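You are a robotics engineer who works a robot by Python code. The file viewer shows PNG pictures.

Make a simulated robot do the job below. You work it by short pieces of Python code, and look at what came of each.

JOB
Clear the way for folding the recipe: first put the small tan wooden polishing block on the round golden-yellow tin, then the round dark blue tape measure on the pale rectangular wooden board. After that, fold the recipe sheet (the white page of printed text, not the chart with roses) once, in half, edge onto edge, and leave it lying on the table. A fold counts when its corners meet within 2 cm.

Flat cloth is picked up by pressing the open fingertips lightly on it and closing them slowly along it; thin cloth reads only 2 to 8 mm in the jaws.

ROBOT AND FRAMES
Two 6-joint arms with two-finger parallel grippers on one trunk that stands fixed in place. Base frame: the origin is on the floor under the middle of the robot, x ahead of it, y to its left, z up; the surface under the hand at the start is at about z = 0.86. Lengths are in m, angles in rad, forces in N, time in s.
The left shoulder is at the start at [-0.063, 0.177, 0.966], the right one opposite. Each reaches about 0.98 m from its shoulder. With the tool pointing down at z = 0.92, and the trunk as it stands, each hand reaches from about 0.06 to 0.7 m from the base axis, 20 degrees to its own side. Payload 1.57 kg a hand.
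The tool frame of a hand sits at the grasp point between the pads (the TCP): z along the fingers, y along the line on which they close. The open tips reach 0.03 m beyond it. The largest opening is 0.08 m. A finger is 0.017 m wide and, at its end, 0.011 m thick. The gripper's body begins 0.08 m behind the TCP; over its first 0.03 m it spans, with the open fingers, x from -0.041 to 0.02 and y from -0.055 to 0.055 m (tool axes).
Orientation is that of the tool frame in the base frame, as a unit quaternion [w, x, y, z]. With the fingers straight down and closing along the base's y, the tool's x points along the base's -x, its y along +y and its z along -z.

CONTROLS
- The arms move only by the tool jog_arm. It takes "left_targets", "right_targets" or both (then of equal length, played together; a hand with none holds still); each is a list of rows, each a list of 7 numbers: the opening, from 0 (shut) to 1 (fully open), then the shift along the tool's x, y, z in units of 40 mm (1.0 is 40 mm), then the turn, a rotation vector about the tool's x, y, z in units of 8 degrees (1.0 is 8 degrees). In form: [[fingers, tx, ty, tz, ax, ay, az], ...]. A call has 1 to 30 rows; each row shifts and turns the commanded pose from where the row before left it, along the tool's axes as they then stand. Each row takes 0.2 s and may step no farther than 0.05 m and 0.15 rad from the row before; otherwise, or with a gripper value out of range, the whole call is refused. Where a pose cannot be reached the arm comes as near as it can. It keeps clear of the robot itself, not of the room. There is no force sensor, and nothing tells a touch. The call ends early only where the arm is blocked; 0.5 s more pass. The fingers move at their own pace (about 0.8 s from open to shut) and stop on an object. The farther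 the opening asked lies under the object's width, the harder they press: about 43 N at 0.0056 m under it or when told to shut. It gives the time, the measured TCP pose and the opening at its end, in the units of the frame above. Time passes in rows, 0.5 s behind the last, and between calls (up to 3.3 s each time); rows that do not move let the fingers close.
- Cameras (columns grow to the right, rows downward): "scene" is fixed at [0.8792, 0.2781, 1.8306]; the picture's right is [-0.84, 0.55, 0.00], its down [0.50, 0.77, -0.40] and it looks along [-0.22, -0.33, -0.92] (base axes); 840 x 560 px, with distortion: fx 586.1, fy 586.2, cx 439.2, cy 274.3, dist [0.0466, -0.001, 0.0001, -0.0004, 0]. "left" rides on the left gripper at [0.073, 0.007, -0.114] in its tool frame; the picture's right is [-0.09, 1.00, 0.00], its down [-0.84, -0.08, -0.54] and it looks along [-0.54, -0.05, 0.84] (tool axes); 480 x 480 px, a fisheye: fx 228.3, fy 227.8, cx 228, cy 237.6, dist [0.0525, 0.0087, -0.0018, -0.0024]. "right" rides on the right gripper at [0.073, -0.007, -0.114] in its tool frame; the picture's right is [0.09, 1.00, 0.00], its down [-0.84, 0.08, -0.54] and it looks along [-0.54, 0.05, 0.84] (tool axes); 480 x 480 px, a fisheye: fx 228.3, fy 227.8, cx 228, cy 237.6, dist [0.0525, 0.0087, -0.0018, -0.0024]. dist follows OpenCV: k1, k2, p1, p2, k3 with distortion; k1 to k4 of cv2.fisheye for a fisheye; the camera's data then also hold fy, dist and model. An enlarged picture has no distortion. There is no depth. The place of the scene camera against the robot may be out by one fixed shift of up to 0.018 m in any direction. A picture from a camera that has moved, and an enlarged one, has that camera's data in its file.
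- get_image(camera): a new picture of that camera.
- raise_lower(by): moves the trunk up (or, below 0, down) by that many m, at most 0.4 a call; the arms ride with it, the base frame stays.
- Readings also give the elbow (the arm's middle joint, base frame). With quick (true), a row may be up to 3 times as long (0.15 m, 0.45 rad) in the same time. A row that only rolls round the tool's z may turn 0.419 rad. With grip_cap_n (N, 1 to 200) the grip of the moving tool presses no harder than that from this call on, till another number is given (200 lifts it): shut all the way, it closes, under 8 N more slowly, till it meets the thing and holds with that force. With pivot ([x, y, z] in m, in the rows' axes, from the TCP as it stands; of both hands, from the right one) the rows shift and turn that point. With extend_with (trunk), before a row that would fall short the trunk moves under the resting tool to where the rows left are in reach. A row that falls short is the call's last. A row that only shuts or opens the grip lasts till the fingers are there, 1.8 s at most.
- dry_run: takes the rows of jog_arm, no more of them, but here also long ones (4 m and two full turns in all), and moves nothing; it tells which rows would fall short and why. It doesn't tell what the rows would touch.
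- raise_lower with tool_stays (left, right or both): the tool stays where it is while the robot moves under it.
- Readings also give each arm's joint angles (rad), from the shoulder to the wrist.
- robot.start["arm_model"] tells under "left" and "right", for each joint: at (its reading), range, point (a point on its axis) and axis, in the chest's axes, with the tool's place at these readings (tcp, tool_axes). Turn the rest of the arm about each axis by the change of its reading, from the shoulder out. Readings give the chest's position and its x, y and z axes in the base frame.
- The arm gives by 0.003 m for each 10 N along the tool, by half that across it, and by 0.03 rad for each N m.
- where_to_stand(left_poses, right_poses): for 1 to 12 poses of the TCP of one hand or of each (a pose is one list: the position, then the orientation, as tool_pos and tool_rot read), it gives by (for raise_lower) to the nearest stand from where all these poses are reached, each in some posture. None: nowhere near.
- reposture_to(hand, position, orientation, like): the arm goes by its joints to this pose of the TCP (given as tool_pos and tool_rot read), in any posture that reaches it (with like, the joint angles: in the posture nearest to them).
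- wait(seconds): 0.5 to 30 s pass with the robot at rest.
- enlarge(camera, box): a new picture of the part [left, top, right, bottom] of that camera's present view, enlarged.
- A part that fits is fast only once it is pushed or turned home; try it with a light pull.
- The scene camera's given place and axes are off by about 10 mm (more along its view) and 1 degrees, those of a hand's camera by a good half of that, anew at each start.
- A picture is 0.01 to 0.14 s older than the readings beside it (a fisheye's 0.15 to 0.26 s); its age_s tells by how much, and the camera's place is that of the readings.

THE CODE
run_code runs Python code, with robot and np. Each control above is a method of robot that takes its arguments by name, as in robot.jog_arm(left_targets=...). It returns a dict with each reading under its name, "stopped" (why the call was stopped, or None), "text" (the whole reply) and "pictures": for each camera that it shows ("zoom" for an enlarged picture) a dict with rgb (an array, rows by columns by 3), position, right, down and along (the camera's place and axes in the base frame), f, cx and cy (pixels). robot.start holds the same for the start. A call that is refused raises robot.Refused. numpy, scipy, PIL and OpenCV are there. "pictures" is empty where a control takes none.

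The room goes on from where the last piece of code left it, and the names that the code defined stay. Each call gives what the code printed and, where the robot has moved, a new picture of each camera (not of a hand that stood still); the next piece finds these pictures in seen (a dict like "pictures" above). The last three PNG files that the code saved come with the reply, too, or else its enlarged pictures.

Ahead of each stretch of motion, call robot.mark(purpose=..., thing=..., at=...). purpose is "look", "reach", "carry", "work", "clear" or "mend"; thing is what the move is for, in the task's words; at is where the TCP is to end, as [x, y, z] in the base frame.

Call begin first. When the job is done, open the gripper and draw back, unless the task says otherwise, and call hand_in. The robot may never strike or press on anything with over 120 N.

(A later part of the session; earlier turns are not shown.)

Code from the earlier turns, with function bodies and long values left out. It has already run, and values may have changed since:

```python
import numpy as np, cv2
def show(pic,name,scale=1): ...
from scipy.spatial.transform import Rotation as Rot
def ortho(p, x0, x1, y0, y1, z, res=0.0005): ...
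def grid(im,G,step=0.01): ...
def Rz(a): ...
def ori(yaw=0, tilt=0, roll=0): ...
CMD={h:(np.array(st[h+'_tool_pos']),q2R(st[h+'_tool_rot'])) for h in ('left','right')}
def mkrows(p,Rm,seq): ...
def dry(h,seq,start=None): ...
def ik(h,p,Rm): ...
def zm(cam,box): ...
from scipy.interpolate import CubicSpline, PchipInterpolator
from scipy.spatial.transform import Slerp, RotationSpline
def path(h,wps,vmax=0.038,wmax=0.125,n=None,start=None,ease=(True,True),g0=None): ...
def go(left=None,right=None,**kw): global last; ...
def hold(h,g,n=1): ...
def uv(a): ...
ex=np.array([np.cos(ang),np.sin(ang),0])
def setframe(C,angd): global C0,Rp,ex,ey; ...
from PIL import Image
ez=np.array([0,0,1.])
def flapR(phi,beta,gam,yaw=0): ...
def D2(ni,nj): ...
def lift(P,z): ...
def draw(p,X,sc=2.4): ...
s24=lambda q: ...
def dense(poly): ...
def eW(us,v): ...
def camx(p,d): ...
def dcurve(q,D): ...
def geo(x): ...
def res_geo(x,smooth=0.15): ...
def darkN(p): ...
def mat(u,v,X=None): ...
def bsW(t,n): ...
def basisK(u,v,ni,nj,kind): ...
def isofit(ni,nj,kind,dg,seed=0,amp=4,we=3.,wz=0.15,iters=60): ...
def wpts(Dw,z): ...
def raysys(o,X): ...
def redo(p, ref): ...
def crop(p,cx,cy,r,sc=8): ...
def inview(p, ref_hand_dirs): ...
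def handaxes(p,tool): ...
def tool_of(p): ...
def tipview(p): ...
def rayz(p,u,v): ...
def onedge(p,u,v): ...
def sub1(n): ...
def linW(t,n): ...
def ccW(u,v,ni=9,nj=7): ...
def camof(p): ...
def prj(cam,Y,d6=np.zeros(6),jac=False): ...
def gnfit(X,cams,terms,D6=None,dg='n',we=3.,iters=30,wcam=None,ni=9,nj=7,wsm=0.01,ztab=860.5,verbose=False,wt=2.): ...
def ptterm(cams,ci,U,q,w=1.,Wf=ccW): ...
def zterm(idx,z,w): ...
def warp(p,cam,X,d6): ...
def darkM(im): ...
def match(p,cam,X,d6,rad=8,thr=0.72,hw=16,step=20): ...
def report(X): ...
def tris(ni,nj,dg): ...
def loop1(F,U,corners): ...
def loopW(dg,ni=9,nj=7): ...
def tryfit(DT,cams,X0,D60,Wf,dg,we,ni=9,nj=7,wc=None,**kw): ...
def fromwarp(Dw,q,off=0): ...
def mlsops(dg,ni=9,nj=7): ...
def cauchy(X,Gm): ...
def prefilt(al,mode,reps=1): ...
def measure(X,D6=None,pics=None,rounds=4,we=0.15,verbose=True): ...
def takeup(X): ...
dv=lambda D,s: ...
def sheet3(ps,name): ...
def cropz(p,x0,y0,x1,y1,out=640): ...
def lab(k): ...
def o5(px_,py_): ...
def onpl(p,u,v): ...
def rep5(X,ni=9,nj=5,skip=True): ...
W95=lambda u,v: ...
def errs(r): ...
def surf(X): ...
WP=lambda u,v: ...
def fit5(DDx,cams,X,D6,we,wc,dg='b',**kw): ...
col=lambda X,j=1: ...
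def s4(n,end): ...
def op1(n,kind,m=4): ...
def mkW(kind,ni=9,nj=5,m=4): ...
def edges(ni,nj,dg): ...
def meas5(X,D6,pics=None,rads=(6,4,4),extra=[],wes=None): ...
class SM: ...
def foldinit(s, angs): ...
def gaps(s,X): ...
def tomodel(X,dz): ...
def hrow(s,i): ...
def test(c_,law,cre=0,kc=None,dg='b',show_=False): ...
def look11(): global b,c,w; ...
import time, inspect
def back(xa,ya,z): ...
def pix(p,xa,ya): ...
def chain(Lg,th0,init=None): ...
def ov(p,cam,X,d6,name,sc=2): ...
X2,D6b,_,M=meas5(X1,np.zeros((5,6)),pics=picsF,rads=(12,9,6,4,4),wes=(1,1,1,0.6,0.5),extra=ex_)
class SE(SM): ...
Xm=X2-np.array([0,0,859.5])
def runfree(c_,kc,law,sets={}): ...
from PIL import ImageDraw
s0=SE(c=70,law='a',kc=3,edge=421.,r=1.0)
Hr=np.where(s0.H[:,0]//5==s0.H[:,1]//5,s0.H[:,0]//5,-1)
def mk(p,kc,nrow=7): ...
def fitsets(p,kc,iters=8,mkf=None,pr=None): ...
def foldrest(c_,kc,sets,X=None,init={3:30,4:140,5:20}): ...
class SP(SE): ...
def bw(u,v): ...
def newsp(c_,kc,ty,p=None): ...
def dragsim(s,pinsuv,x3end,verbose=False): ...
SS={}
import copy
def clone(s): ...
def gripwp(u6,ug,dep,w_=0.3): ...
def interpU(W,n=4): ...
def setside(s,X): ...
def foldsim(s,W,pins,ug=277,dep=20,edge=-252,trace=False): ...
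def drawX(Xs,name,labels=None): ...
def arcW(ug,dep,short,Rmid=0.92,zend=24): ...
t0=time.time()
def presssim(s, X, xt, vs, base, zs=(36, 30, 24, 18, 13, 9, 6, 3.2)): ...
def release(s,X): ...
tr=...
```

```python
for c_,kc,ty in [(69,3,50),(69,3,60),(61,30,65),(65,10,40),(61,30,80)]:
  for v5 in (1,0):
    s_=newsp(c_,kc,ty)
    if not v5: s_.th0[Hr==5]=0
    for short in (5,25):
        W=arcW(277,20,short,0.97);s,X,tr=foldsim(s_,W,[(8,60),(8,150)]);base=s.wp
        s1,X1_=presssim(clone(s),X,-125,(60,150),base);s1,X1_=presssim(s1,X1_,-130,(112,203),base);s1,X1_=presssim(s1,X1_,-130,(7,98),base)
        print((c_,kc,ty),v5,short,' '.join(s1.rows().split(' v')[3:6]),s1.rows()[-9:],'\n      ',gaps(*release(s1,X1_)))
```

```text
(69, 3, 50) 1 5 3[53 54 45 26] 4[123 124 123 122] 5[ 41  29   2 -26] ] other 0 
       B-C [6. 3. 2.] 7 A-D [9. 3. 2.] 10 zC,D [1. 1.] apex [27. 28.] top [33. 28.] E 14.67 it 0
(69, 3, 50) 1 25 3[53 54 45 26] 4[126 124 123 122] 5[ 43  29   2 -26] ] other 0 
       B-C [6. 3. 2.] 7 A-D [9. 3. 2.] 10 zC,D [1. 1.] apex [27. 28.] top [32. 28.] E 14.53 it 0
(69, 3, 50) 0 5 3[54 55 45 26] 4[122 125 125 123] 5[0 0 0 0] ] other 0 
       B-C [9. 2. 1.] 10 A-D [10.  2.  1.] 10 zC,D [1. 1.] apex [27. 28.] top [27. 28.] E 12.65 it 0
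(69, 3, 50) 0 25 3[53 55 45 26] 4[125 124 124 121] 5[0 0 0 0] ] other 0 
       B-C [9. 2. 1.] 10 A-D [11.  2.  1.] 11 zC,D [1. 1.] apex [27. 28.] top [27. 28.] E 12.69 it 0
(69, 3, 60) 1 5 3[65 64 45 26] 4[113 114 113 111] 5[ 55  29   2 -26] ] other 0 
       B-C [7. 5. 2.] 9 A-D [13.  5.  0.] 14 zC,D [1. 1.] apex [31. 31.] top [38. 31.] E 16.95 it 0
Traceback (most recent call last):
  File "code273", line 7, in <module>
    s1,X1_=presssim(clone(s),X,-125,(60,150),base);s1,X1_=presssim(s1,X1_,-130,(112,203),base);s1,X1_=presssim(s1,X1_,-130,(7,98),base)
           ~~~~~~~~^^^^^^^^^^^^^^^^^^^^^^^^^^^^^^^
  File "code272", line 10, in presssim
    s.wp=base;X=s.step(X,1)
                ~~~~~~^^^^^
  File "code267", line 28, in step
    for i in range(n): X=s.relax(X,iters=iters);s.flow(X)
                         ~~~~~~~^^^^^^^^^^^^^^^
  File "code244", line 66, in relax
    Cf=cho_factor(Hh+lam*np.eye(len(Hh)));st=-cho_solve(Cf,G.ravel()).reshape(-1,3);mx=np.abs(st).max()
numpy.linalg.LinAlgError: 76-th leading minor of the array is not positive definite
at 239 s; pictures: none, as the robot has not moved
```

```python
from scipy.linalg import cho_factor as _cf
def cho_factor(A):
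    for e_ in (0,1e-4,1e-2,1):
        try: return _cf(A+e_*np.eye(len(A)))
        except np.linalg.LinAlgError: pass
    return _cf(np.eye(len(A))*1e3)
def fullfold(s_,short=10):
    W=arcW(277,20,short,0.97);s,X,tr=foldsim(s_,W,[(8,60),(8,150)]);base=s.wp
    s1,X1_=presssim(clone(s),X,-125,(60,150),base);s1,X1_=presssim(s1,X1_,-130,(112,203),base);s1,X1_=presssim(s1,X1_,-130,(7,98),base)
    return release(s1,X1_)
for c_,kc,ty in [(69,3,60),(61,30,65),(65,10,40),(61,30,80),(69,3,80)]:
  for v5 in (1,0):
    for treat in (0,1):
        s_=newsp(c_,kc,ty)
        if not v5: s_.th0[Hr==5]=0
        try:
            if treat: dragsim(s_,[(86,60),(86,150)],414)
            s1,X_=fullfold(s_);print((c_,kc,ty),'v5',v5,'treat',treat,' '.join(s1.rows().split(' v')[3:4]),gaps(s1,X_)[:95])
        except Exception as e: print('fail',e)
```

```text
(69, 3, 60) v5 1 treat 0 3[65 64 45 26] B-C [7. 4. 2.] 9 A-D [13.  4.  1.] 13 zC,D [1. 1.] apex [31. 31.] top [38. 31.] E 16.81 it 0
(69, 3, 60) v5 1 treat 1 3[20 20 10 14] B-C [-12.   6.   4.] 14 A-D [3. 7. 2.] 8 zC,D [1. 1.] apex [ 8. 18.] top [32. 18.] E 16.29 it 0
(69, 3, 60) v5 0 treat 0 3[65 64 45 26] B-C [14.  2. -0.] 14 A-D [15.  2.  0.] 15 zC,D [1. 1.] apex [31. 32.] top [31. 32.] E 14.59 it 
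(69, 3, 60) v5 0 treat 1 3[25 23 13 18] B-C [-0.  7.  2.] 7 A-D [7. 7. 2.] 10 zC,D [1. 1.] apex [13. 24.] top [23. 24.] E 15.25 it 0
(61, 30, 65) v5 1 treat 0 3[68 64 45 26] B-C [7. 3. 2.] 8 A-D [10.  3.  2.] 11 zC,D [1. 1.] apex [30. 31.] top [37. 31.] E 15.66 it 0
(61, 30, 65) v5 1 treat 1 3[18 19 12 14] B-C [-11.   6.  10.] 16 A-D [1. 7. 2.] 7 zC,D [1. 1.] apex [ 6. 12.] top [30. 12.] E 15.34 it 0
(61, 30, 65) v5 0 treat 0 3[68 64 45 26] B-C [9. 1. 1.] 9 A-D [10.  1.  2.] 10 zC,D [1. 1.] apex [29. 31.] top [30. 31.] E 14.31 it 0
(61, 30, 65) v5 0 treat 1 3[21 17 10 13] B-C [-3.  6.  3.] 7 A-D [4. 6. 2.] 7 zC,D [1. 1.] apex [ 7. 22.] top [20. 22.] E 13.97 it 0
(65, 10, 40) v5 1 treat 0 3[41 42 41 26] B-C [3. 2. 2.] 4 A-D [4. 2. 2.] 5 zC,D [1. 1.] apex [20. 23.] top [24. 23.] E 11.27 it 0
(65, 10, 40) v5 1 treat 1 3[ -6  -8 -13 -10] B-C [-3.  2.  2.] 4 A-D [0. 2. 2.] 3 zC,D [1. 1.] apex [1. 9.] top [15.  9.] E 9.85 it 0
(65, 10, 40) v5 0 treat 0 3[41 42 42 26] B-C [5. 1. 2.] 5 A-D [5. 1. 2.] 5 zC,D [1. 1.] apex [21. 24.] top [21. 24.] E 10.43 it 0
(65, 10, 40) v5 0 treat 1 3[ -6  -9 -13 -10] B-C [-3.  2.  2.] 4 A-D [0. 2. 2.] 3 zC,D [1. 1.] apex [1. 8.] top [15.  9.] E 9.84 it 0
(61, 30, 80) v5 1 treat 0 3[82 64 45 26] B-C [-7.  3. 22.] 23 A-D [2. 7. 2.] 8 zC,D [1. 1.] apex [15. 18.] top [37. 18.] E 25.81 it 0
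(61, 30, 80) v5 1 treat 1 3[42 43 32 26] B-C [-9.  5. 14.] 18 A-D [2. 7. 2.] 8 zC,D [1. 1.] apex [12. 18.] top [36. 18.] E 20.79 it 0
(61, 30, 80) v5 0 treat 0 3[82 64 45 26] B-C [19.  2. -0.] 19 A-D [20.  2.  0.] 20 zC,D [1. 1.] apex [35. 37.] top [35. 37.] E 16.81 it 
(61, 30, 80) v5 0 treat 1 3[47 44 33 26] B-C [3. 8. 2.] 9 A-D [14.  9.  0.] 17 zC,D [1. 1.] apex [24. 34.] top [31. 34.] E 16.95 it 0
(69, 3, 80) v5 1 treat 0 3[82 64 45 26] B-C [11.  7. -0.] 13 A-D [20.  7. -0.] 21 zC,D [1. 1.] apex [34. 37.] top [43. 37.] E 20.41 it 
(69, 3, 80) v5 1 treat 1 3[57 64 45 26] B-C [ 5. 11.  2.] 12 A-D [19. 11. -0.] 22 zC,D [1. 1.] apex [31. 36.] top [43. 36.] E 20.16 it 
(69, 3, 80) v5 0 treat 0 3[82 64 45 26] B-C [21.  4. -0.] 21 A-D [23.  4. -0.] 23 zC,D [1. 1.] apex [34. 39.] top [34. 39.] E 18.75 it 
(69, 3, 80) v5 0 treat 1 3[61 64 45 26] B-C [15.  8. -0.] 17 A-D [22.  8. -0.] 23 zC,D [1. 1.] apex [32. 38.] top [33. 38.] E 18.69 it
at 239 s; pictures: none, as the robot has not moved
```

```python
Pt=[WP(np.array([86.]),np.array([v]))@X2 for v in (60.,150.,105.)];print(Pt)
print(last['right_joint angles'],last['left_joint angles'],[j['range'] for j in robot.start['arm_model']['right']['joints']] if 'joints' in robot.start['arm_model']['right'] else robot.start['arm_model']['right'])
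for yaw in (0,180):
    print('yaw',yaw)
    Rv_=ori(yaw,0)
    s=path('right',[(np.array([0.545,-0.12,0.935]),ori((yaw+89)/2,20),0.5),(np.array([0.543,-0.07,0.915]),ori(yaw-4,0),1),(np.array([0.543,-0.07,0.889]),ori(yaw-4,0),1),(np.array([0.439,-0.07,0.889]),Rv_,1),(np.array([0.66,-0.07,0.889]),Rv_,1)])
    print(len(s),dry('right',s)['text'])
    for P_ in ([0.439,-0.07,0.889],[0.543,-0.07,0.889],[0.66,-0.07,0.889],[0.53,-0.125,0.889],[0.53,-0.015,0.889]): print(P_,ik('right',np.array(P_),Rv_))
```

```text
[array([[546.8, -26.8, 869. ]]), array([[ 542.2, -115.5,  868.6]]), array([[544.9, -71.3, 865.9]])]
[0.248, 0.595, 0.0, 1.792, 0.766, 1.62, -1.845] [0.094, 0.449, 0.0, 2.538, 1.269, 1.667, -2.981] {'at': [0.00401, 0.39183, 0.0, 1.08786, 0.00052, 1.40953, -0.00384], 'range': [[-2.25147, 2.25147], [-0.90757, 1.46608], [0.0, 0.0], [0.48869, 2.9147], [-2.86234, 2.86234], [-2.00713, 2.00713], [-3.00197, 3.00197]], 'point': [[0.03, -0.1766, -0.1619], [0.03, -0.1766, 0.0], [0.0693, -0.1767, 0.0952], [0.161, -0.1771, 0.3172], [0.4416, -0.1782, 0.4643], [0.5416, -0.1786, 0.4643], [0.552, -0.1786, 0.4002]], 'axis': [[0.0, 0.0, -1.0], [0.0, 0.0, 0.0], [0.0, 0.0, 0.0], [0.0, 0.0, 0.0], [1.0, -0.004, 0.0], [0.004, 1.0, 0.0006], [0.1605, 0.0, -0.987]], 'slides': [False, False, False, False, False, False, False], 'tcp': [0.5769, -0.1786, 0.2472], 'tool_axes': [[-0.987, 0.0002, -0.1605], [0.0002, 1.0, 0.0], [0.1605, 0.0, -0.987]]}
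yaw 0
26 every row is in reach
[0.439, -0.07, 0.889] [-0.2  0.3  0.   1.9 -0.   1.4  0.2  0.4]
[0.543, -0.07, 0.889] [-0.2  0.5  0.   1.8 -0.   1.4  0.2  0.5]
[0.66, -0.07, 0.889] [-0.2  1.   0.   1.3 -0.   1.4  0.2  0.7]
[0.53, -0.125, 0.889] [-0.1  0.5  0.   1.8 -0.   1.4  0.1  0.5]
[0.53, -0.015, 0.889] [-0.3  0.5  0.   1.8 -0.   1.4  0.3  0.5]
yaw 180
26 every row is in reach
[0.439, -0.07, 0.889] [-0.2  0.3  0.   1.9 -0.   1.4 -2.9  0.4]
[0.543, -0.07, 0.889] [-0.2  0.5  0.   1.8 -0.   1.4 -3.   0.5]
[0.66, -0.07, 0.889] [-0.2  1.   0.   1.3 -0.   1.4 -3.   0.7]
[0.53, -0.125, 0.889] [-0.1  0.5  0.   1.8 -0.   1.4 -3.   0.5]
[0.53, -0.015, 0.889] [-0.3  0.5  0.   1.8 -0.   1.4 -2.9  0.5]
at 239 s; pictures: scene
```

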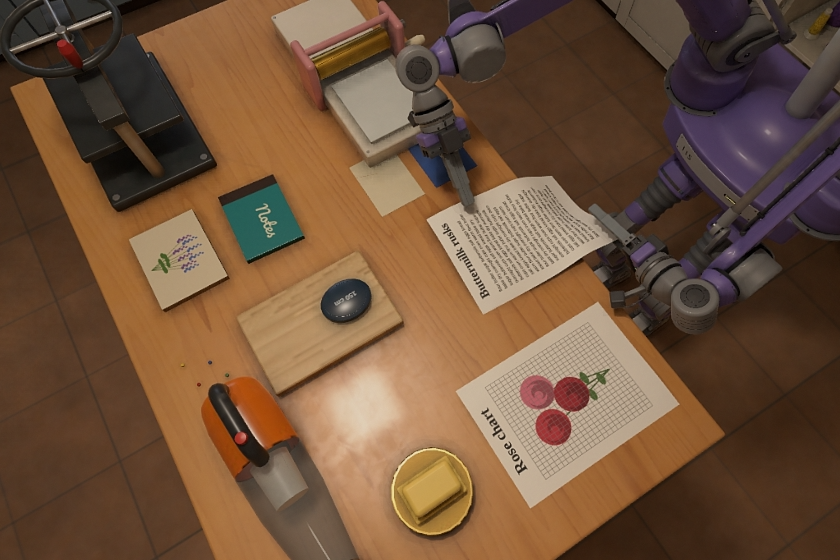

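```python
np.set_printoptions(precision=4)
def tipmin(q):
    P,R,g=q;w_=g*0.04+0.011;return min((P+R@np.array([x_,y_,0.03]))[2] for x_ in(-0.0085,0.0085) for y_ in(-w_,w_))
Rd=ori(-3,0);Pd=np.array([0.5445,-0.0713,0.8885])
R0=CMD['right'][1];sl_=Slerp([0,1],Rot.from_matrix([R0,Rd]))
s=path('right',[(np.array([0.546,-0.13,0.942]),sl_(0.45).as_matrix(),0.45),(Pd+[0,-0.004,0.036],sl_(0.93).as_matrix(),1),(Pd+[0,0,0.016],Rd,1)],wmax=0.13,ease=(True,False))+[(Pd+[0,0,dz],Rd,1) for dz in (0.009,0.004,0.001,0)]
print(len(s),dry('right',s)['text'],[round(tipmin(q),3) for q in s])
robot.mark(purpose='mend',thing='recipe sheet',at=[float(v) for v in Pd])
r=go(right=s);errs(r)
c=zm('scene',[400,140,650,380]);show(grid(*ortho(c,0.32,0.67,-0.21,0.09,0.861,0.00033)),'s.png')
```

```text
19 every row is in reach [np.float64(0.897), np.float64(0.899), np.float64(0.903), np.float64(0.905), np.float64(0.907), np.float64(0.907), np.float64(0.907), np.float64(0.906), np.float64(0.905), np.float64(0.903), np.float64(0.901), np.float64(0.898), np.float64(0.896), np.float64(0.892), np.float64(0.874), np.float64(0.867), np.float64(0.862), np.float64(0.859), np.float64(0.858)]
left [0.3533 0.0062 0.881 ] err mm [-0.6  1.1  0.6] rot deg [-0.04 -0.35 -0.16] w 0.0438
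right [ 0.5446 -0.0705  0.8908] err mm [0.1 0.8 2.3] rot deg [-0.01 -0.23  0.02] w 0.0798
stopped: None clock 242.6 chest [-0.0924, -0.0008, 0.9698]
left [-0.6  1.1  0.6] [-0.7 -6.  -2.9] 0.0438
right [0.1 0.8 2.3] [-0.1 -4.   0.4] 0.0798
at 243 s; pictures: scene, right, s.png
```

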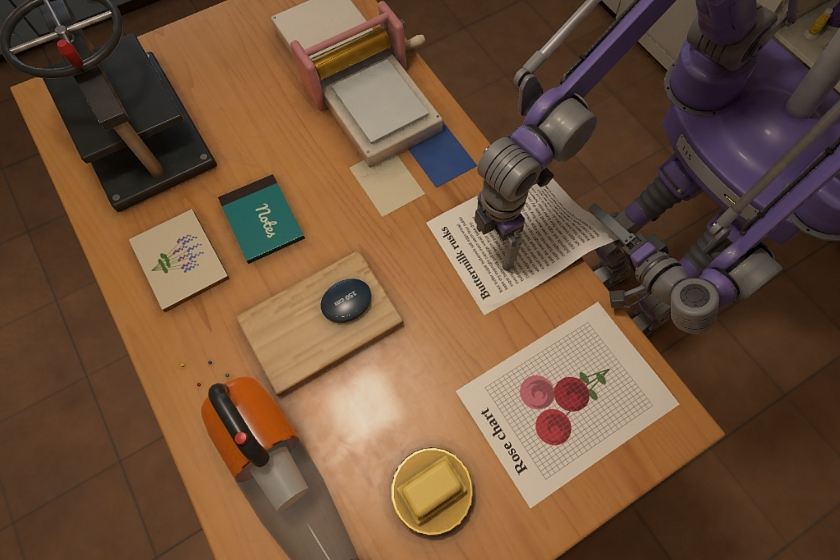

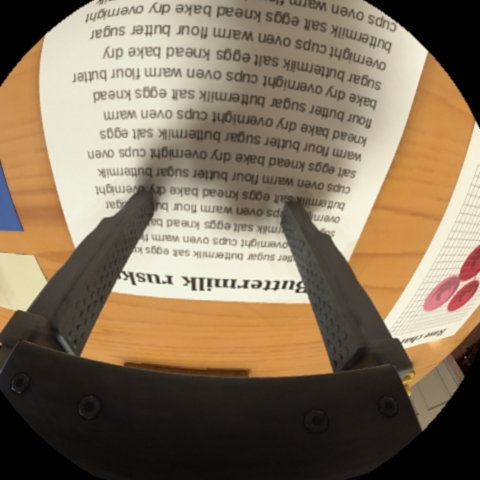

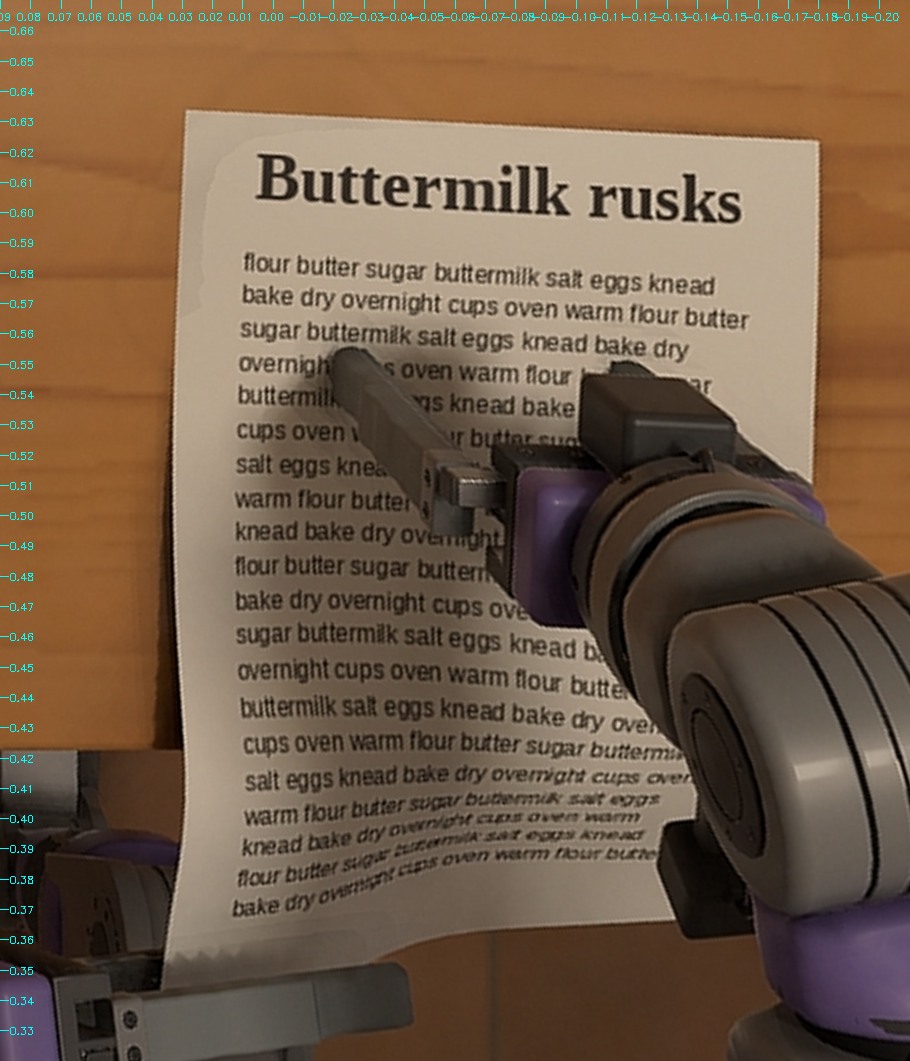

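```python
pl,Rl=CMD['left']
P1=np.array([0.492,-0.071,0.8882]);R1=ori(-1.6,0)
sr_=hold('right',1,2)+path('right',[(P1,R1,1)],vmax=0.008)
sl=path('left',[(pl-0.072*Rl[:,2]+[0,0,-0.004],Rl,0.55)],n=7)
print(len(sr_),robot.dry_run(left_targets=mkrows(*CMD['left'],sl+[sl[-1]]*(len(sr_)-7)),right_targets=mkrows(*CMD['right'],sr_))['text'])
robot.mark(purpose='mend',thing='recipe sheet',at=[float(v) for v in P1])
r=go(left=sl,right=sr_);errs(r)
c=zm('scene',[400,140,650,380]);show(grid(*ortho(c,0.32,0.67,-0.21,0.09,0.861,0.00033)),'s.png')
```

```text
11 every row is in reach
left [0.3586 0.0751 0.8961] err mm [ 0.8  1.2 -1.2] rot deg [-0.09  0.21  0.01] w 0.0438
right [ 0.4934 -0.0704  0.8921] err mm [1.4 0.6 3.9] rot deg [-0.   -0.11 -0.35] w 0.0798
stopped: None clock 245.4 chest [-0.0922, -0.0007, 0.9697]
left [ 0.8  1.2 -1.2] [-1.6  3.6  0.2] 0.0438
right [1.4 0.6 3.9] [-0.  -2.  -6.1] 0.0798
at 245 s; pictures: scene, right, left, s.png
```

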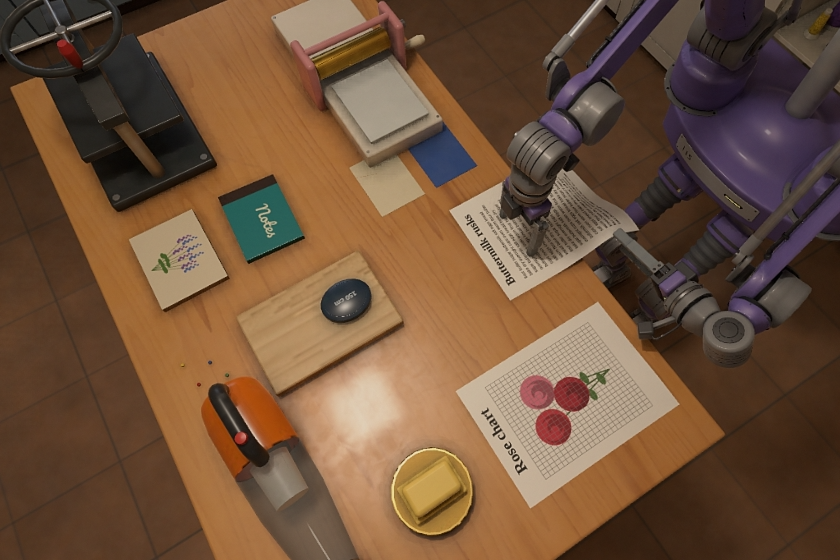

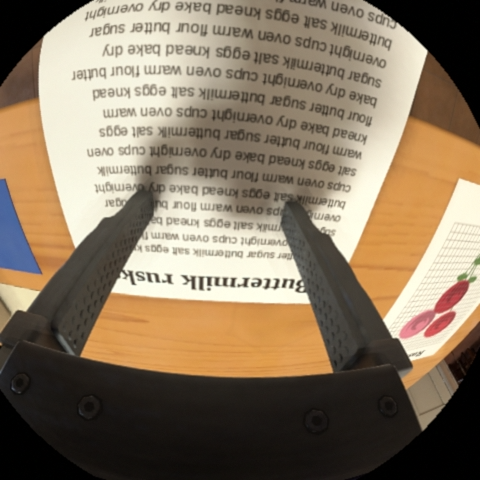

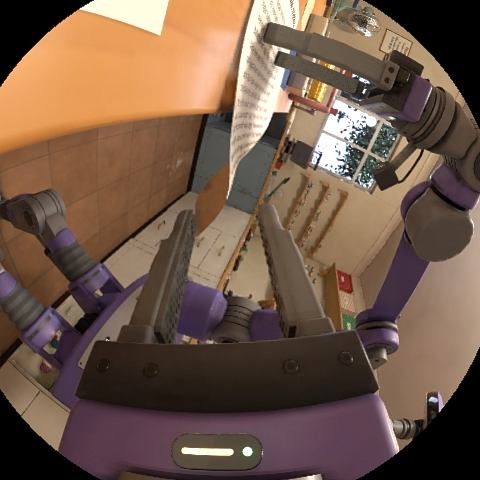

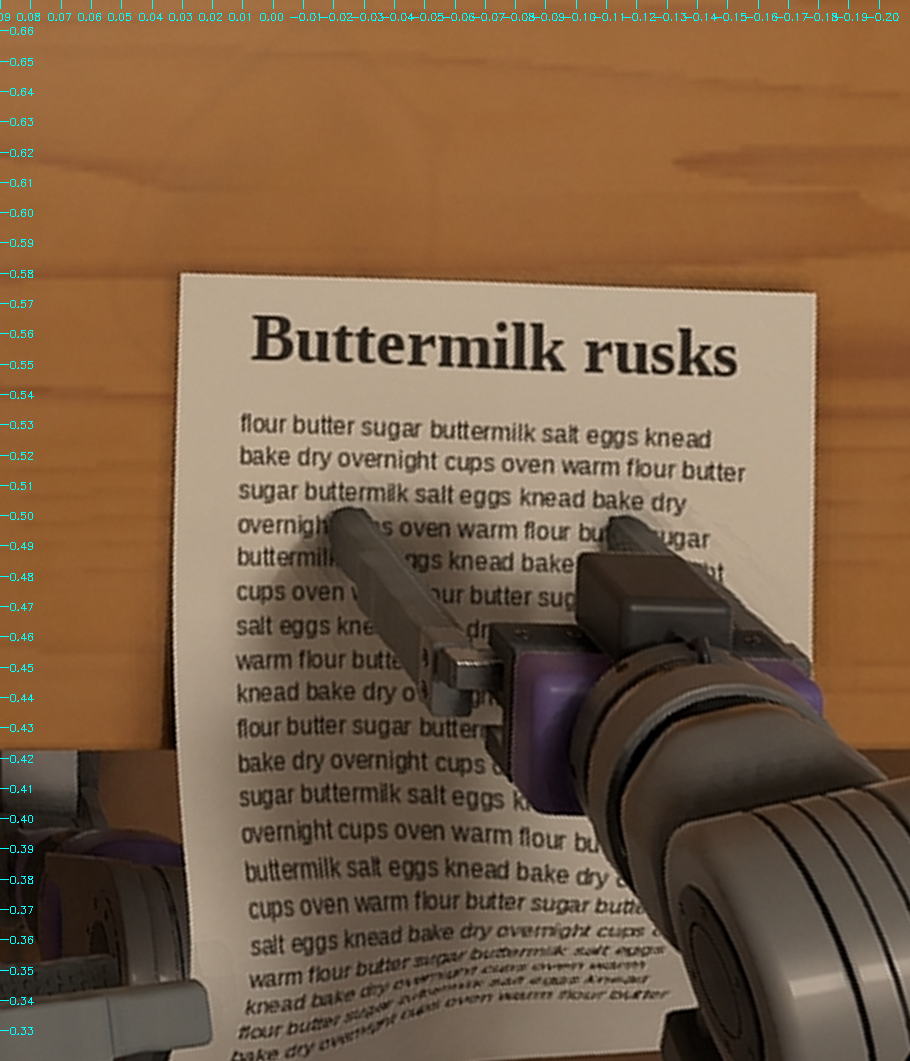

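```python
cM=zm('scene',[430,140,680,380]);bM=zm('right',[60,0,400,200]);wM=zm('left',[150,0,330,280])
st1=dict(c=cM,b=bM,w=wM)
show(cM,'c.png',1.5);show(bM,'b.png',2);show(wM,'w.png',2)
```

```text
at 245 s; pictures: c.png, b.png, w.png
```

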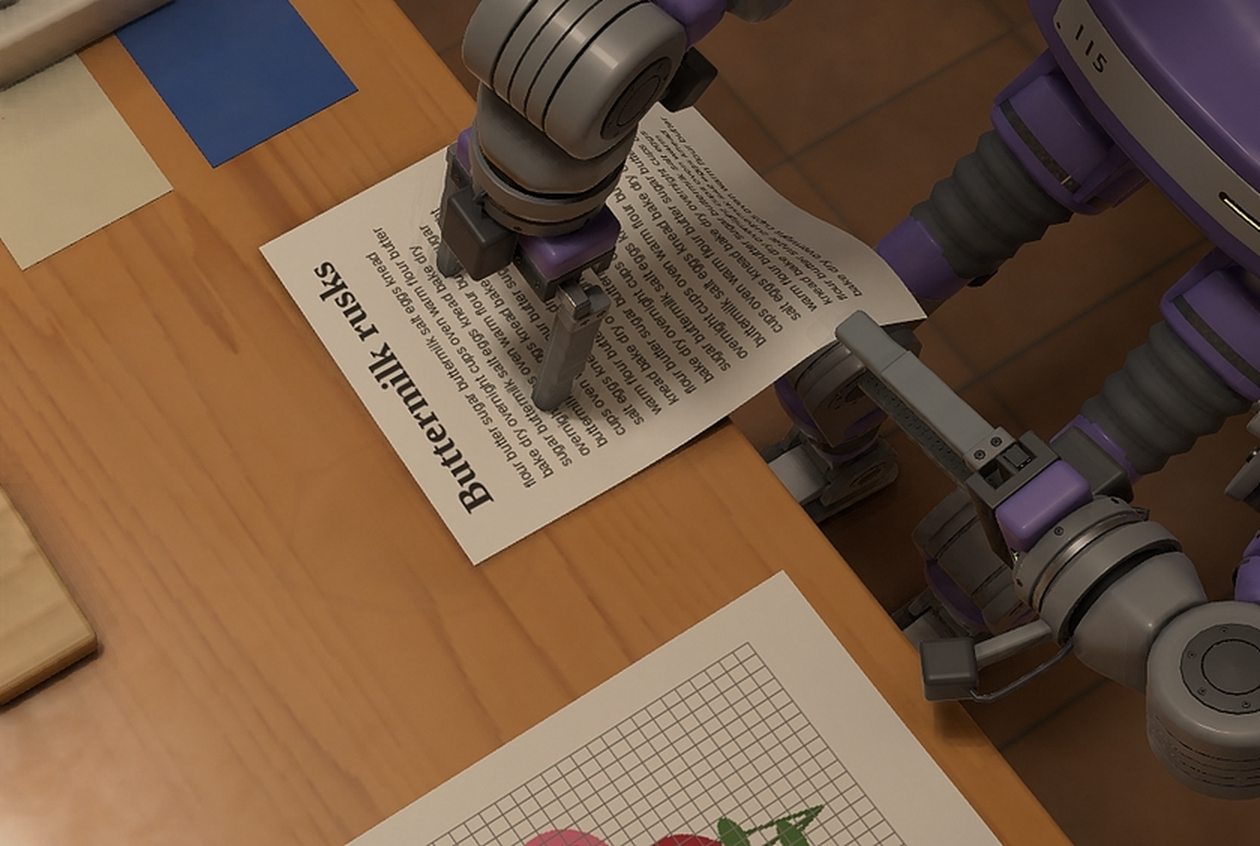

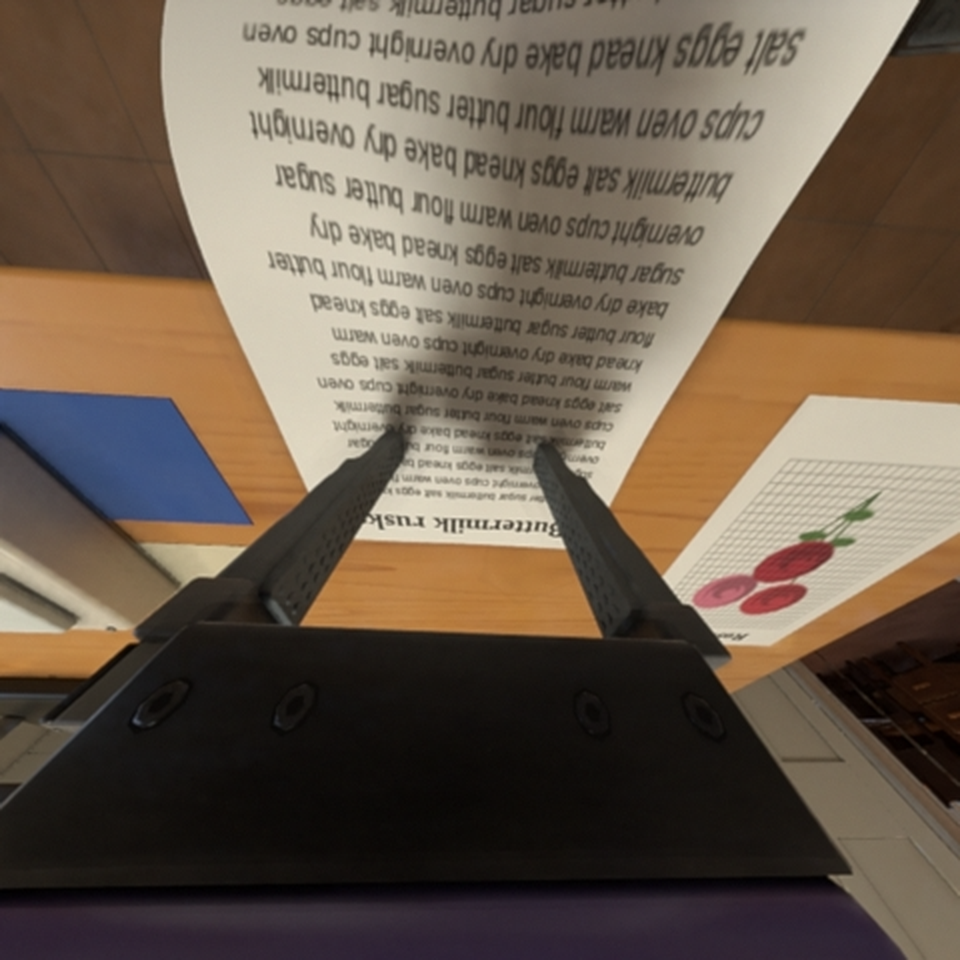

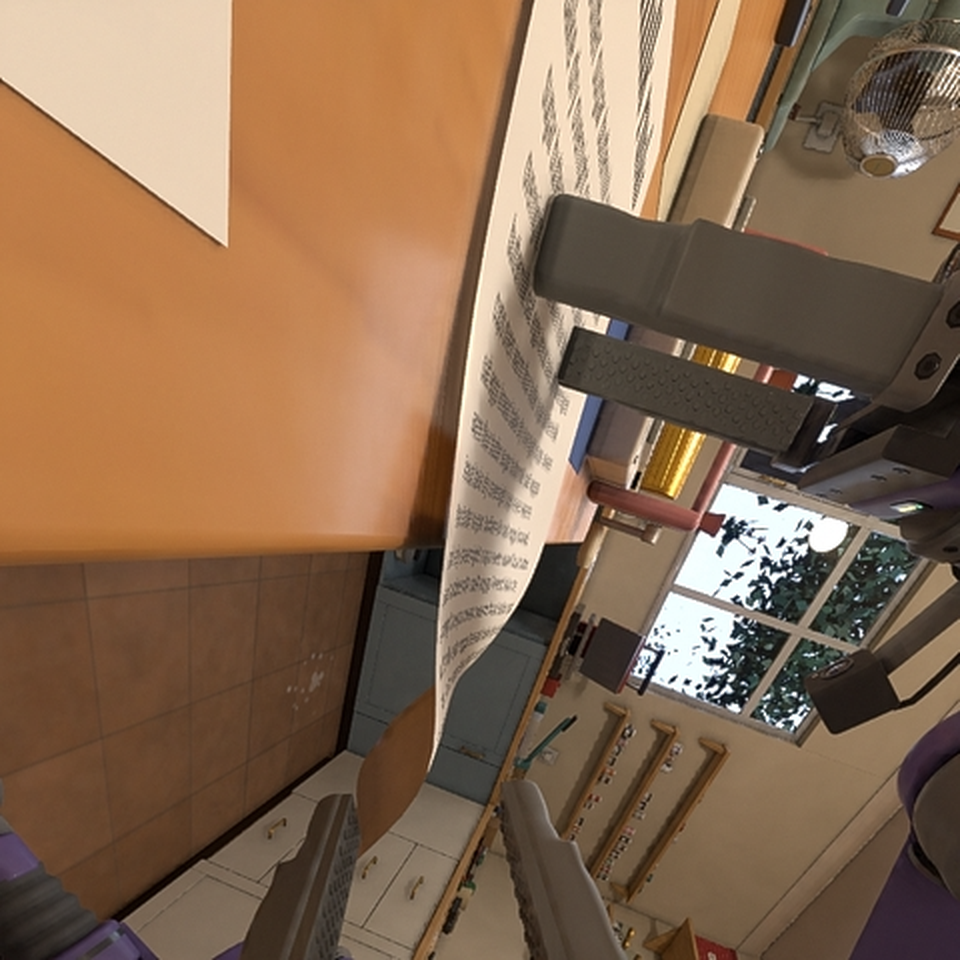

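```python
bM2=zm('right',[140,0,340,120]);bM3=zm('right',[40,60,240,260]);bM4=zm('right',[240,60,440,260])
picsM=[cM,bM,bM3,bM4];camsM=[camof(p) for p in picsM]
Q=Rz(1.2);Xg=(X2-np.array([544.5,-70.5,0]))@Q.T+np.array([491.5,-70.4,0]);Xg[:15,2]=861.5;Xg[15:20,2]=862
exM=[(0,np.array([[0,0.],[0,210.],[297,0.]]),np.array([[475,564],[259,248],[927,319]])/1.5-1/6,4.)]
X3,D6c,_,M=meas5(Xg,np.zeros((4,6)),pics=picsM,rads=(16,14,12,9,6,4,4),wes=(1,1,1,1,1,0.6,0.5),extra=exM)
rep5(X3);print(D6c.round(1));print(X3.reshape(9,5,3)[:,[0,4]].reshape(9,6).round(1))
show(np.hstack([M[i][4] for i in range(2)]),'m.png');ov(wM,camof(wM),X3,np.zeros(6),'ow.png')
```

```text
[314, 302, 109, 156] [ 4.6  8.3  1.1  1.4  0.  16.7  0.3  0.   2.8]
   z | lu | lv | diag a | diag b
  3.3   0.9   1.2   2.2   1.6   |  36.6  36.9  36.9  36.8  36.8   |  52.8  52.2  52.0  52.5   |  64.3  64.0  63.1  64.1   |  64.0  63.8  63.9  64.2
  2.3   0.7   3.8   3.9   4.8   |  37.0  37.0  36.9  37.0  37.0   |  52.4  52.2  51.5  52.7   |  64.0  63.8  63.7  64.5   |  64.1  64.1  63.6  63.7
  2.3   0.3   0.3   0.7   6.7   |  37.2  36.7  37.0  36.9  37.0   |  52.0  52.4  52.0  52.4   |  63.9  64.1  63.7  64.5   |  63.9  63.8  63.9  63.7
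  3.7   0.7   0.5   0.8   8.6   |  36.6  35.8  36.4  37.4  36.9   |  52.2  52.2  52.0  52.5   |  62.9  63.3  64.0  64.8   |  63.7  63.4  64.0  63.9
  9.8   1.5   1.0   1.4  11.6   |  35.8  36.6  34.8  37.5  37.1   |  51.9  51.9  52.7  52.6   |  62.7  62.2  63.4  62.8   |  62.7  63.1  63.3  64.6
 15.0   3.8   7.5  12.0   8.4   |  37.0  36.8  37.7  38.0  37.2   |  50.6  51.3  51.6  52.5   |  61.9  62.1  63.5  64.6   |  63.0  61.9  63.1  64.5
 24.4  16.3   4.1  -1.9  -7.6   |  36.9  37.5  37.6  36.9  37.1   |  50.2  50.5  51.0  52.5   |  62.6  64.7  63.3  64.0   |  63.5  60.8  64.4  64.4
 11.7   2.9 -19.9 -25.2 -29.0   |  37.2  37.3  36.9  37.0  37.1   |  51.7  51.8  52.8  52.6   |  63.6  64.6  64.3  64.0   |  64.4  63.7  64.4  64.4
 -6.5  -9.7 -33.1 -42.9 -49.9   |   0.0   0.0   0.0   0.0   0.0   |  52.8  52.9  52.7  52.5   |   0.0   0.0   0.0   0.0   |   0.0   0.0   0.0   0.0
[[-0.1  0.   0.  -0.  -0.1  0.1]
 [-1.4  0.5 -2.3  0.5  1.1  0.9]
 [-0.5  1.7 -1.6  0.2  1.1  0.6]
 [-1.9  0.3 -3.1  0.5  0.9  0.8]]
[[ 579.8   30.7  863.3  573.2 -178.6  861.6]
 [ 543.3   31.4  862.3  536.6 -177.2  864.8]
 [ 506.3   32.4  862.3  499.7 -175.9  866.7]
 [ 469.1   33.5  863.7  462.8 -174.7  868.6]
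 [ 433.    33.8  869.8  426.  -173.4  871.6]
 [ 397.6   33.1  875.   389.1 -171.   868.4]
 [ 361.8   32.6  884.4  355.6 -168.5  852.4]
 [ 327.5   36.8  871.7  325.5 -165.4  831. ]
 [ 295.4   41.6  853.5  295.  -162.   810.1]]
at 245 s; pictures: m.png, ow.png
```

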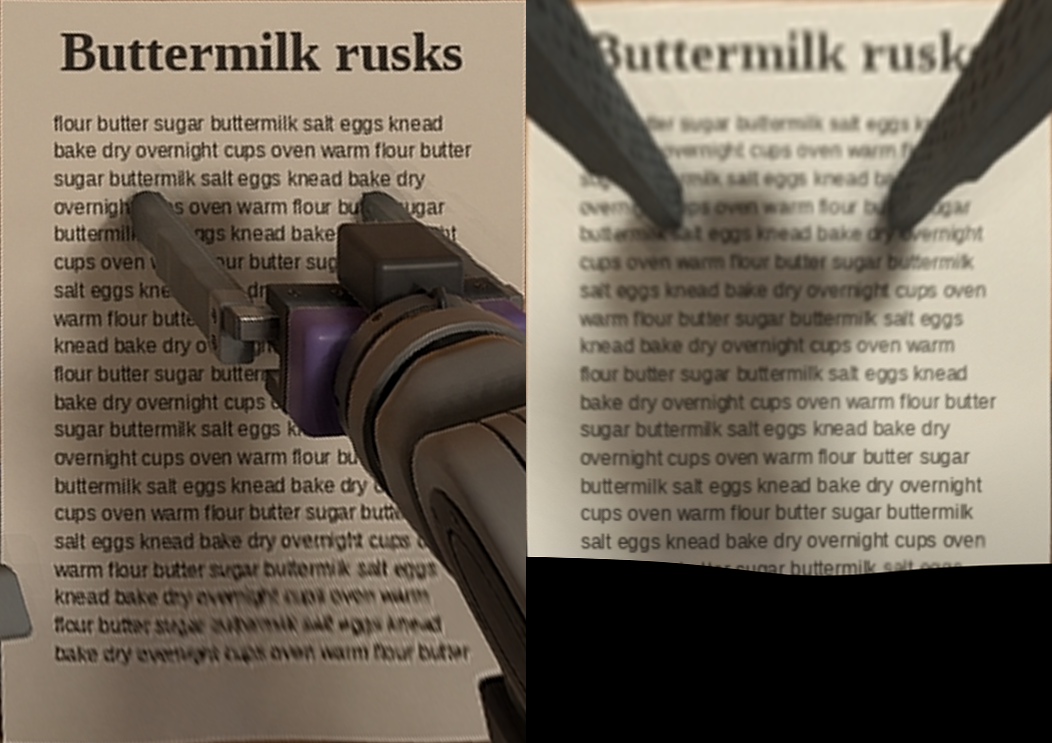

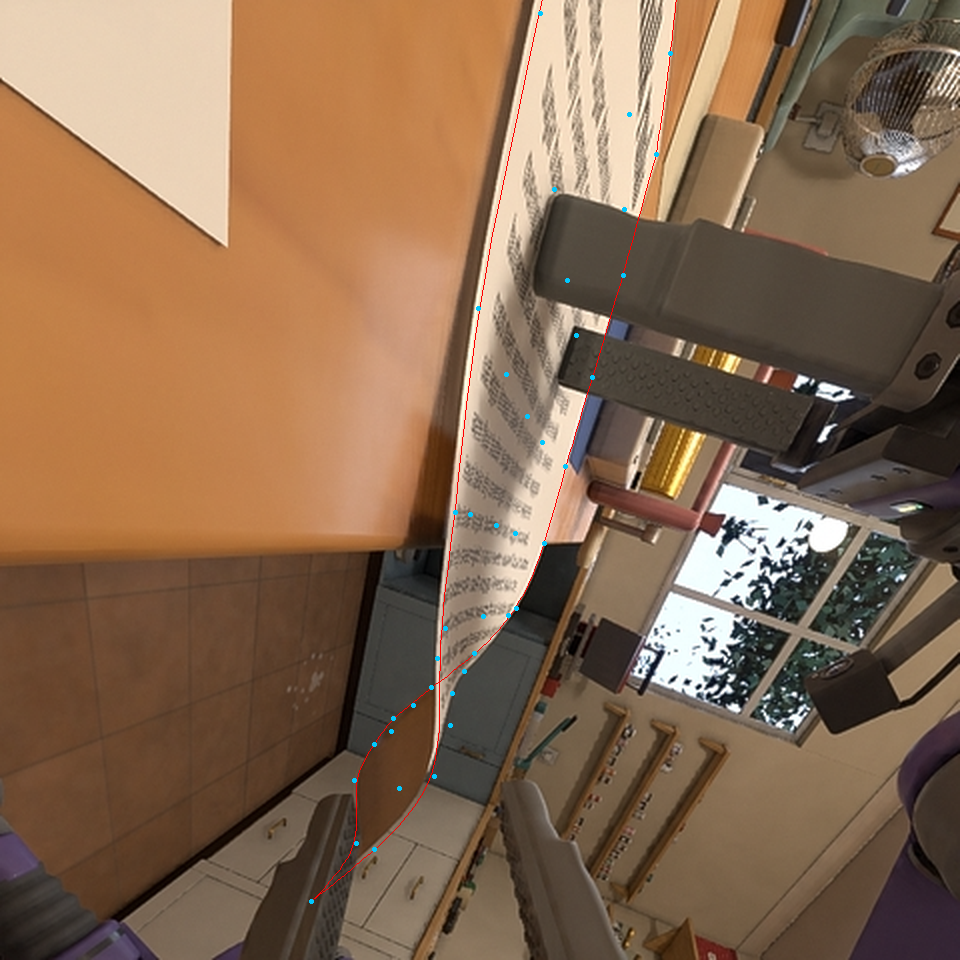

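```python
def Sm(n,a_=1/6):
    S=np.eye(n)
    for i in range(1,n-1): S[i,i-1:i+2]=[a_,1-2*a_,a_]
    return S
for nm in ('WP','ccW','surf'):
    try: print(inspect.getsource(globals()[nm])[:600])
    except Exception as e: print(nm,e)
for X_ in (X2,X3):
    for a_ in (0,0.05,1/12,0.125,1/6):
        P_=np.linalg.solve(np.kron(Sm(9,a_),Sm(5,a_)),X_);Y=P_.reshape(9,5,3)
        lu=np.linalg.norm(np.diff(Y,axis=0),axis=2)-37.125;lv=np.linalg.norm(np.diff(Y,axis=1),axis=2)-52.5
        da=np.linalg.norm(Y[1:,1:]-Y[:-1,:-1],axis=2)-64.3;db=np.linalg.norm(Y[1:,:-1]-Y[:-1,1:],axis=2)-64.3
        print('%.3f'%a_,' '.join('%5.2f/%4.2f'%(q.mean(),q.std()) for q in (lu,lv,da,db)))
rep5(np.linalg.solve(np.kron(Sm(9),Sm(5)),X3))
```

```text
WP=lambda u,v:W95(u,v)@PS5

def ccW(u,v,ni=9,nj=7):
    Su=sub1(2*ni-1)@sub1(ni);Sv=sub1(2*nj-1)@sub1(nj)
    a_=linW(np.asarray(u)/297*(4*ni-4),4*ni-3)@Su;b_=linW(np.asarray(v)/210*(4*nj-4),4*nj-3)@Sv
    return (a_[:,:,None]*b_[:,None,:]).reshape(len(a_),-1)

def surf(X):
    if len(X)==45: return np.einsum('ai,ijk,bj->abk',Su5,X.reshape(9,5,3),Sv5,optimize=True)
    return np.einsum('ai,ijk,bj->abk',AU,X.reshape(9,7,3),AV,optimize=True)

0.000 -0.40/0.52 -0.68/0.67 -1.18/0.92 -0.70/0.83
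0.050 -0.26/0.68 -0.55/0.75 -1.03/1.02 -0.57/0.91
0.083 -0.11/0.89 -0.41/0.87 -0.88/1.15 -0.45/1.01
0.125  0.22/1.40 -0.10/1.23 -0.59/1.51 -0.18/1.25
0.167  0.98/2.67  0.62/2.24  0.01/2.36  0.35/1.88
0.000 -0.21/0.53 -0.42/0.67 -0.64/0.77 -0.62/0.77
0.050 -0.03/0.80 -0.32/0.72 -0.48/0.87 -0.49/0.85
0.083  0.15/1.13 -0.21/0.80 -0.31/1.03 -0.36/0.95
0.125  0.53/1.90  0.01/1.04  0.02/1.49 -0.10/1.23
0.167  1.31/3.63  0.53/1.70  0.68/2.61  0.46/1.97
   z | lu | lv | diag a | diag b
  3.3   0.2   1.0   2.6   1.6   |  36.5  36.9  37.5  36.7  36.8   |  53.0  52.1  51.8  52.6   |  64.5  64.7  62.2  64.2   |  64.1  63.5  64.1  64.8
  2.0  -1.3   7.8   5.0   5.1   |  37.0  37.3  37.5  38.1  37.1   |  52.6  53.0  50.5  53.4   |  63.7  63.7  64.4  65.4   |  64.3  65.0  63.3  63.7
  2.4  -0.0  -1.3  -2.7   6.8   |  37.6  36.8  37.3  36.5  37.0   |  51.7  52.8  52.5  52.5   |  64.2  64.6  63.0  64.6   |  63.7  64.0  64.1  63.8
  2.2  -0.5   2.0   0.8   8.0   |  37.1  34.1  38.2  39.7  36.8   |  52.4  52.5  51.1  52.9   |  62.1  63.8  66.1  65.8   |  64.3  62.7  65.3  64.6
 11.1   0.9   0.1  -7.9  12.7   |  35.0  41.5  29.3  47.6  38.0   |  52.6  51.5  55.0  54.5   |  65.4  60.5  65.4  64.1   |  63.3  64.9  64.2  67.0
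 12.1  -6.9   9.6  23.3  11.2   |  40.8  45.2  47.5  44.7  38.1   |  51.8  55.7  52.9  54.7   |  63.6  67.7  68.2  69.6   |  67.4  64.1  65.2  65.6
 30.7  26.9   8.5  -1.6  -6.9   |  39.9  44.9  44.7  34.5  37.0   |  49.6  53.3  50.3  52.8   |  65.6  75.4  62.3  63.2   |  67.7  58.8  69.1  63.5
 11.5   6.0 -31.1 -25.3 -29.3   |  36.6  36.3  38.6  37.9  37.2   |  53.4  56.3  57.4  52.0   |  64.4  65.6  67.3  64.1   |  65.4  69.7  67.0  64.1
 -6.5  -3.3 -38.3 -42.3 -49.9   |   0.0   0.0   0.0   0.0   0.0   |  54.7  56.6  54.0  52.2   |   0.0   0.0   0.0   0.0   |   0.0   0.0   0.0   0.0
at 245 s; pictures: none, as the robot has not moved
```

```python
Xn=X3-np.array([0,0,859.5]);np.set_printoptions(precision=1)
def lens(s,X): return np.linalg.norm(X[s.E[:,0]]-X[s.E[:,1]],axis=1)
def two(s):
    s.pins={40:(Xm[40],np.array([0.003,0.003,1])),41:(Xm[41],np.array([0.003,0.003,1])),0:(Xm[0],np.array([0.003,0.003,0])),17:(Xm[17],np.array([0.003,0.003,0]))};s.wp=[]
    Xa=s.relax(Xm,iters=300);s.pins={}
    s.wp=[(bw(u,v),np.r_[(bw(u,v)@Xn)[:2],1.],np.array([0.05,0.05,1])) for u in (79,93) for v in (59,150)]
    Xb=s.relax(Xn,iters=300);return Xa,Xb
rms=lambda A,B:np.sqrt(((A[:,2]-B[:,2])**2).mean())
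s=newsp(69,3,80);Xa,Xb=two(s);print('sets only',rms(Xa,Xm),rms(Xb,Xn));print(np.hstack([Xb[:,2].reshape(9,5),Xn[:,2].reshape(9,5)]).round(0))
for dg in 'ba':
  for c_ in (50,70,100,140):
    s=SP(c=c_,law='a',kc=300,edge=421.,r=1.0,dg=dg);s.ty=3.;s.L=(lens(s,Xm)+lens(s,Xn))/2;Xa,Xb=two(s);print(dg,'lengths only',c_,'%.1f %.1f'%(rms(Xa,Xm),rms(Xb,Xn)),Xb[[40,42,44,30],2].round(0))
s=SP(c=70,law='a',dg='b');print((lens(s,Xm)-lens(s,Xn)).std());s=SP(c=70,law='a',dg='a');print((lens(s,Xm)-lens(s,Xn)).std())
print(s0.ang(Xm)[0].shape,SP.rows(type('o',(),{'th0':s0.ang(Xm)[0]})()));print(SP.rows(type('o',(),{'th0':s0.ang(Xn)[0]})()))
```

```text
sets only 2.9507206494504303 25.91600200442175
[[   1.    2.    2.    1.    2.    4.    1.    2.    3.    2.]
 [   1.    1.    3.    2.    6.    3.    1.    4.    4.    5.]
 [   1.    1.    3.    1.    8.    3.    1.    1.    1.    7.]
 [   1.    1.    1.    1.    7.    4.    1.    1.    1.    9.]
 [   9.    4.    2.    2.    1.   10.    2.    2.    2.   12.]
 [   6.   -1.   -3.   -6.  -13.   16.    4.    8.   12.    9.]
 [  -3.  -16.  -25.  -33.  -41.   25.   17.    5.   -1.   -7.]
 [ -28.  -44.  -56.  -66.  -74.   12.    3.  -19.  -25.  -28.]
 [ -53.  -72.  -86.  -97. -106.   -6.   -9.  -33.  -42.  -49.]]
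b lengths only 50 8.8 48.5 [-113. -128. -140.  -43.]
b lengths only 70 7.3 42.5 [ -96. -120. -131.  -31.]
b lengths only 100 8.4 29.9 [ -70.  -93. -101.  -18.]
b lengths only 140 11.1 13.3 [-34. -45. -50.  -8.]
a lengths only 50 7.8 49.3 [-132. -128. -121.  -58.]
a lengths only 70 7.6 43.7 [-124. -119. -103.  -52.]
a lengths only 100 10.2 30.3 [-94. -88. -69. -35.]
a lengths only 140 12.2 15.4 [-46. -42. -33. -17.]
0.30092367597500835
0.4600477278979933
(84,)  v1[ -2  -1 -16 -12] v2[ -1   6   0 -13] v3[13 -1 13  5] v4[13  2  8 15] v5[ 12  10 -18 -18] v6[-23  -2 -14 -14] v7[ 5 20 19 10] other 30
 v1[  0  -5  -8 -10] v2[ 3  6  5 -3] v3[ 9  1  1 -2] v4[ 7  3 10 12] v5[ 11   9 -22 -16] v6[-41 -16 -19 -14] v7[-9 20 18  7] other 31
at 245 s; pictures: none, as the robot has not moved
```

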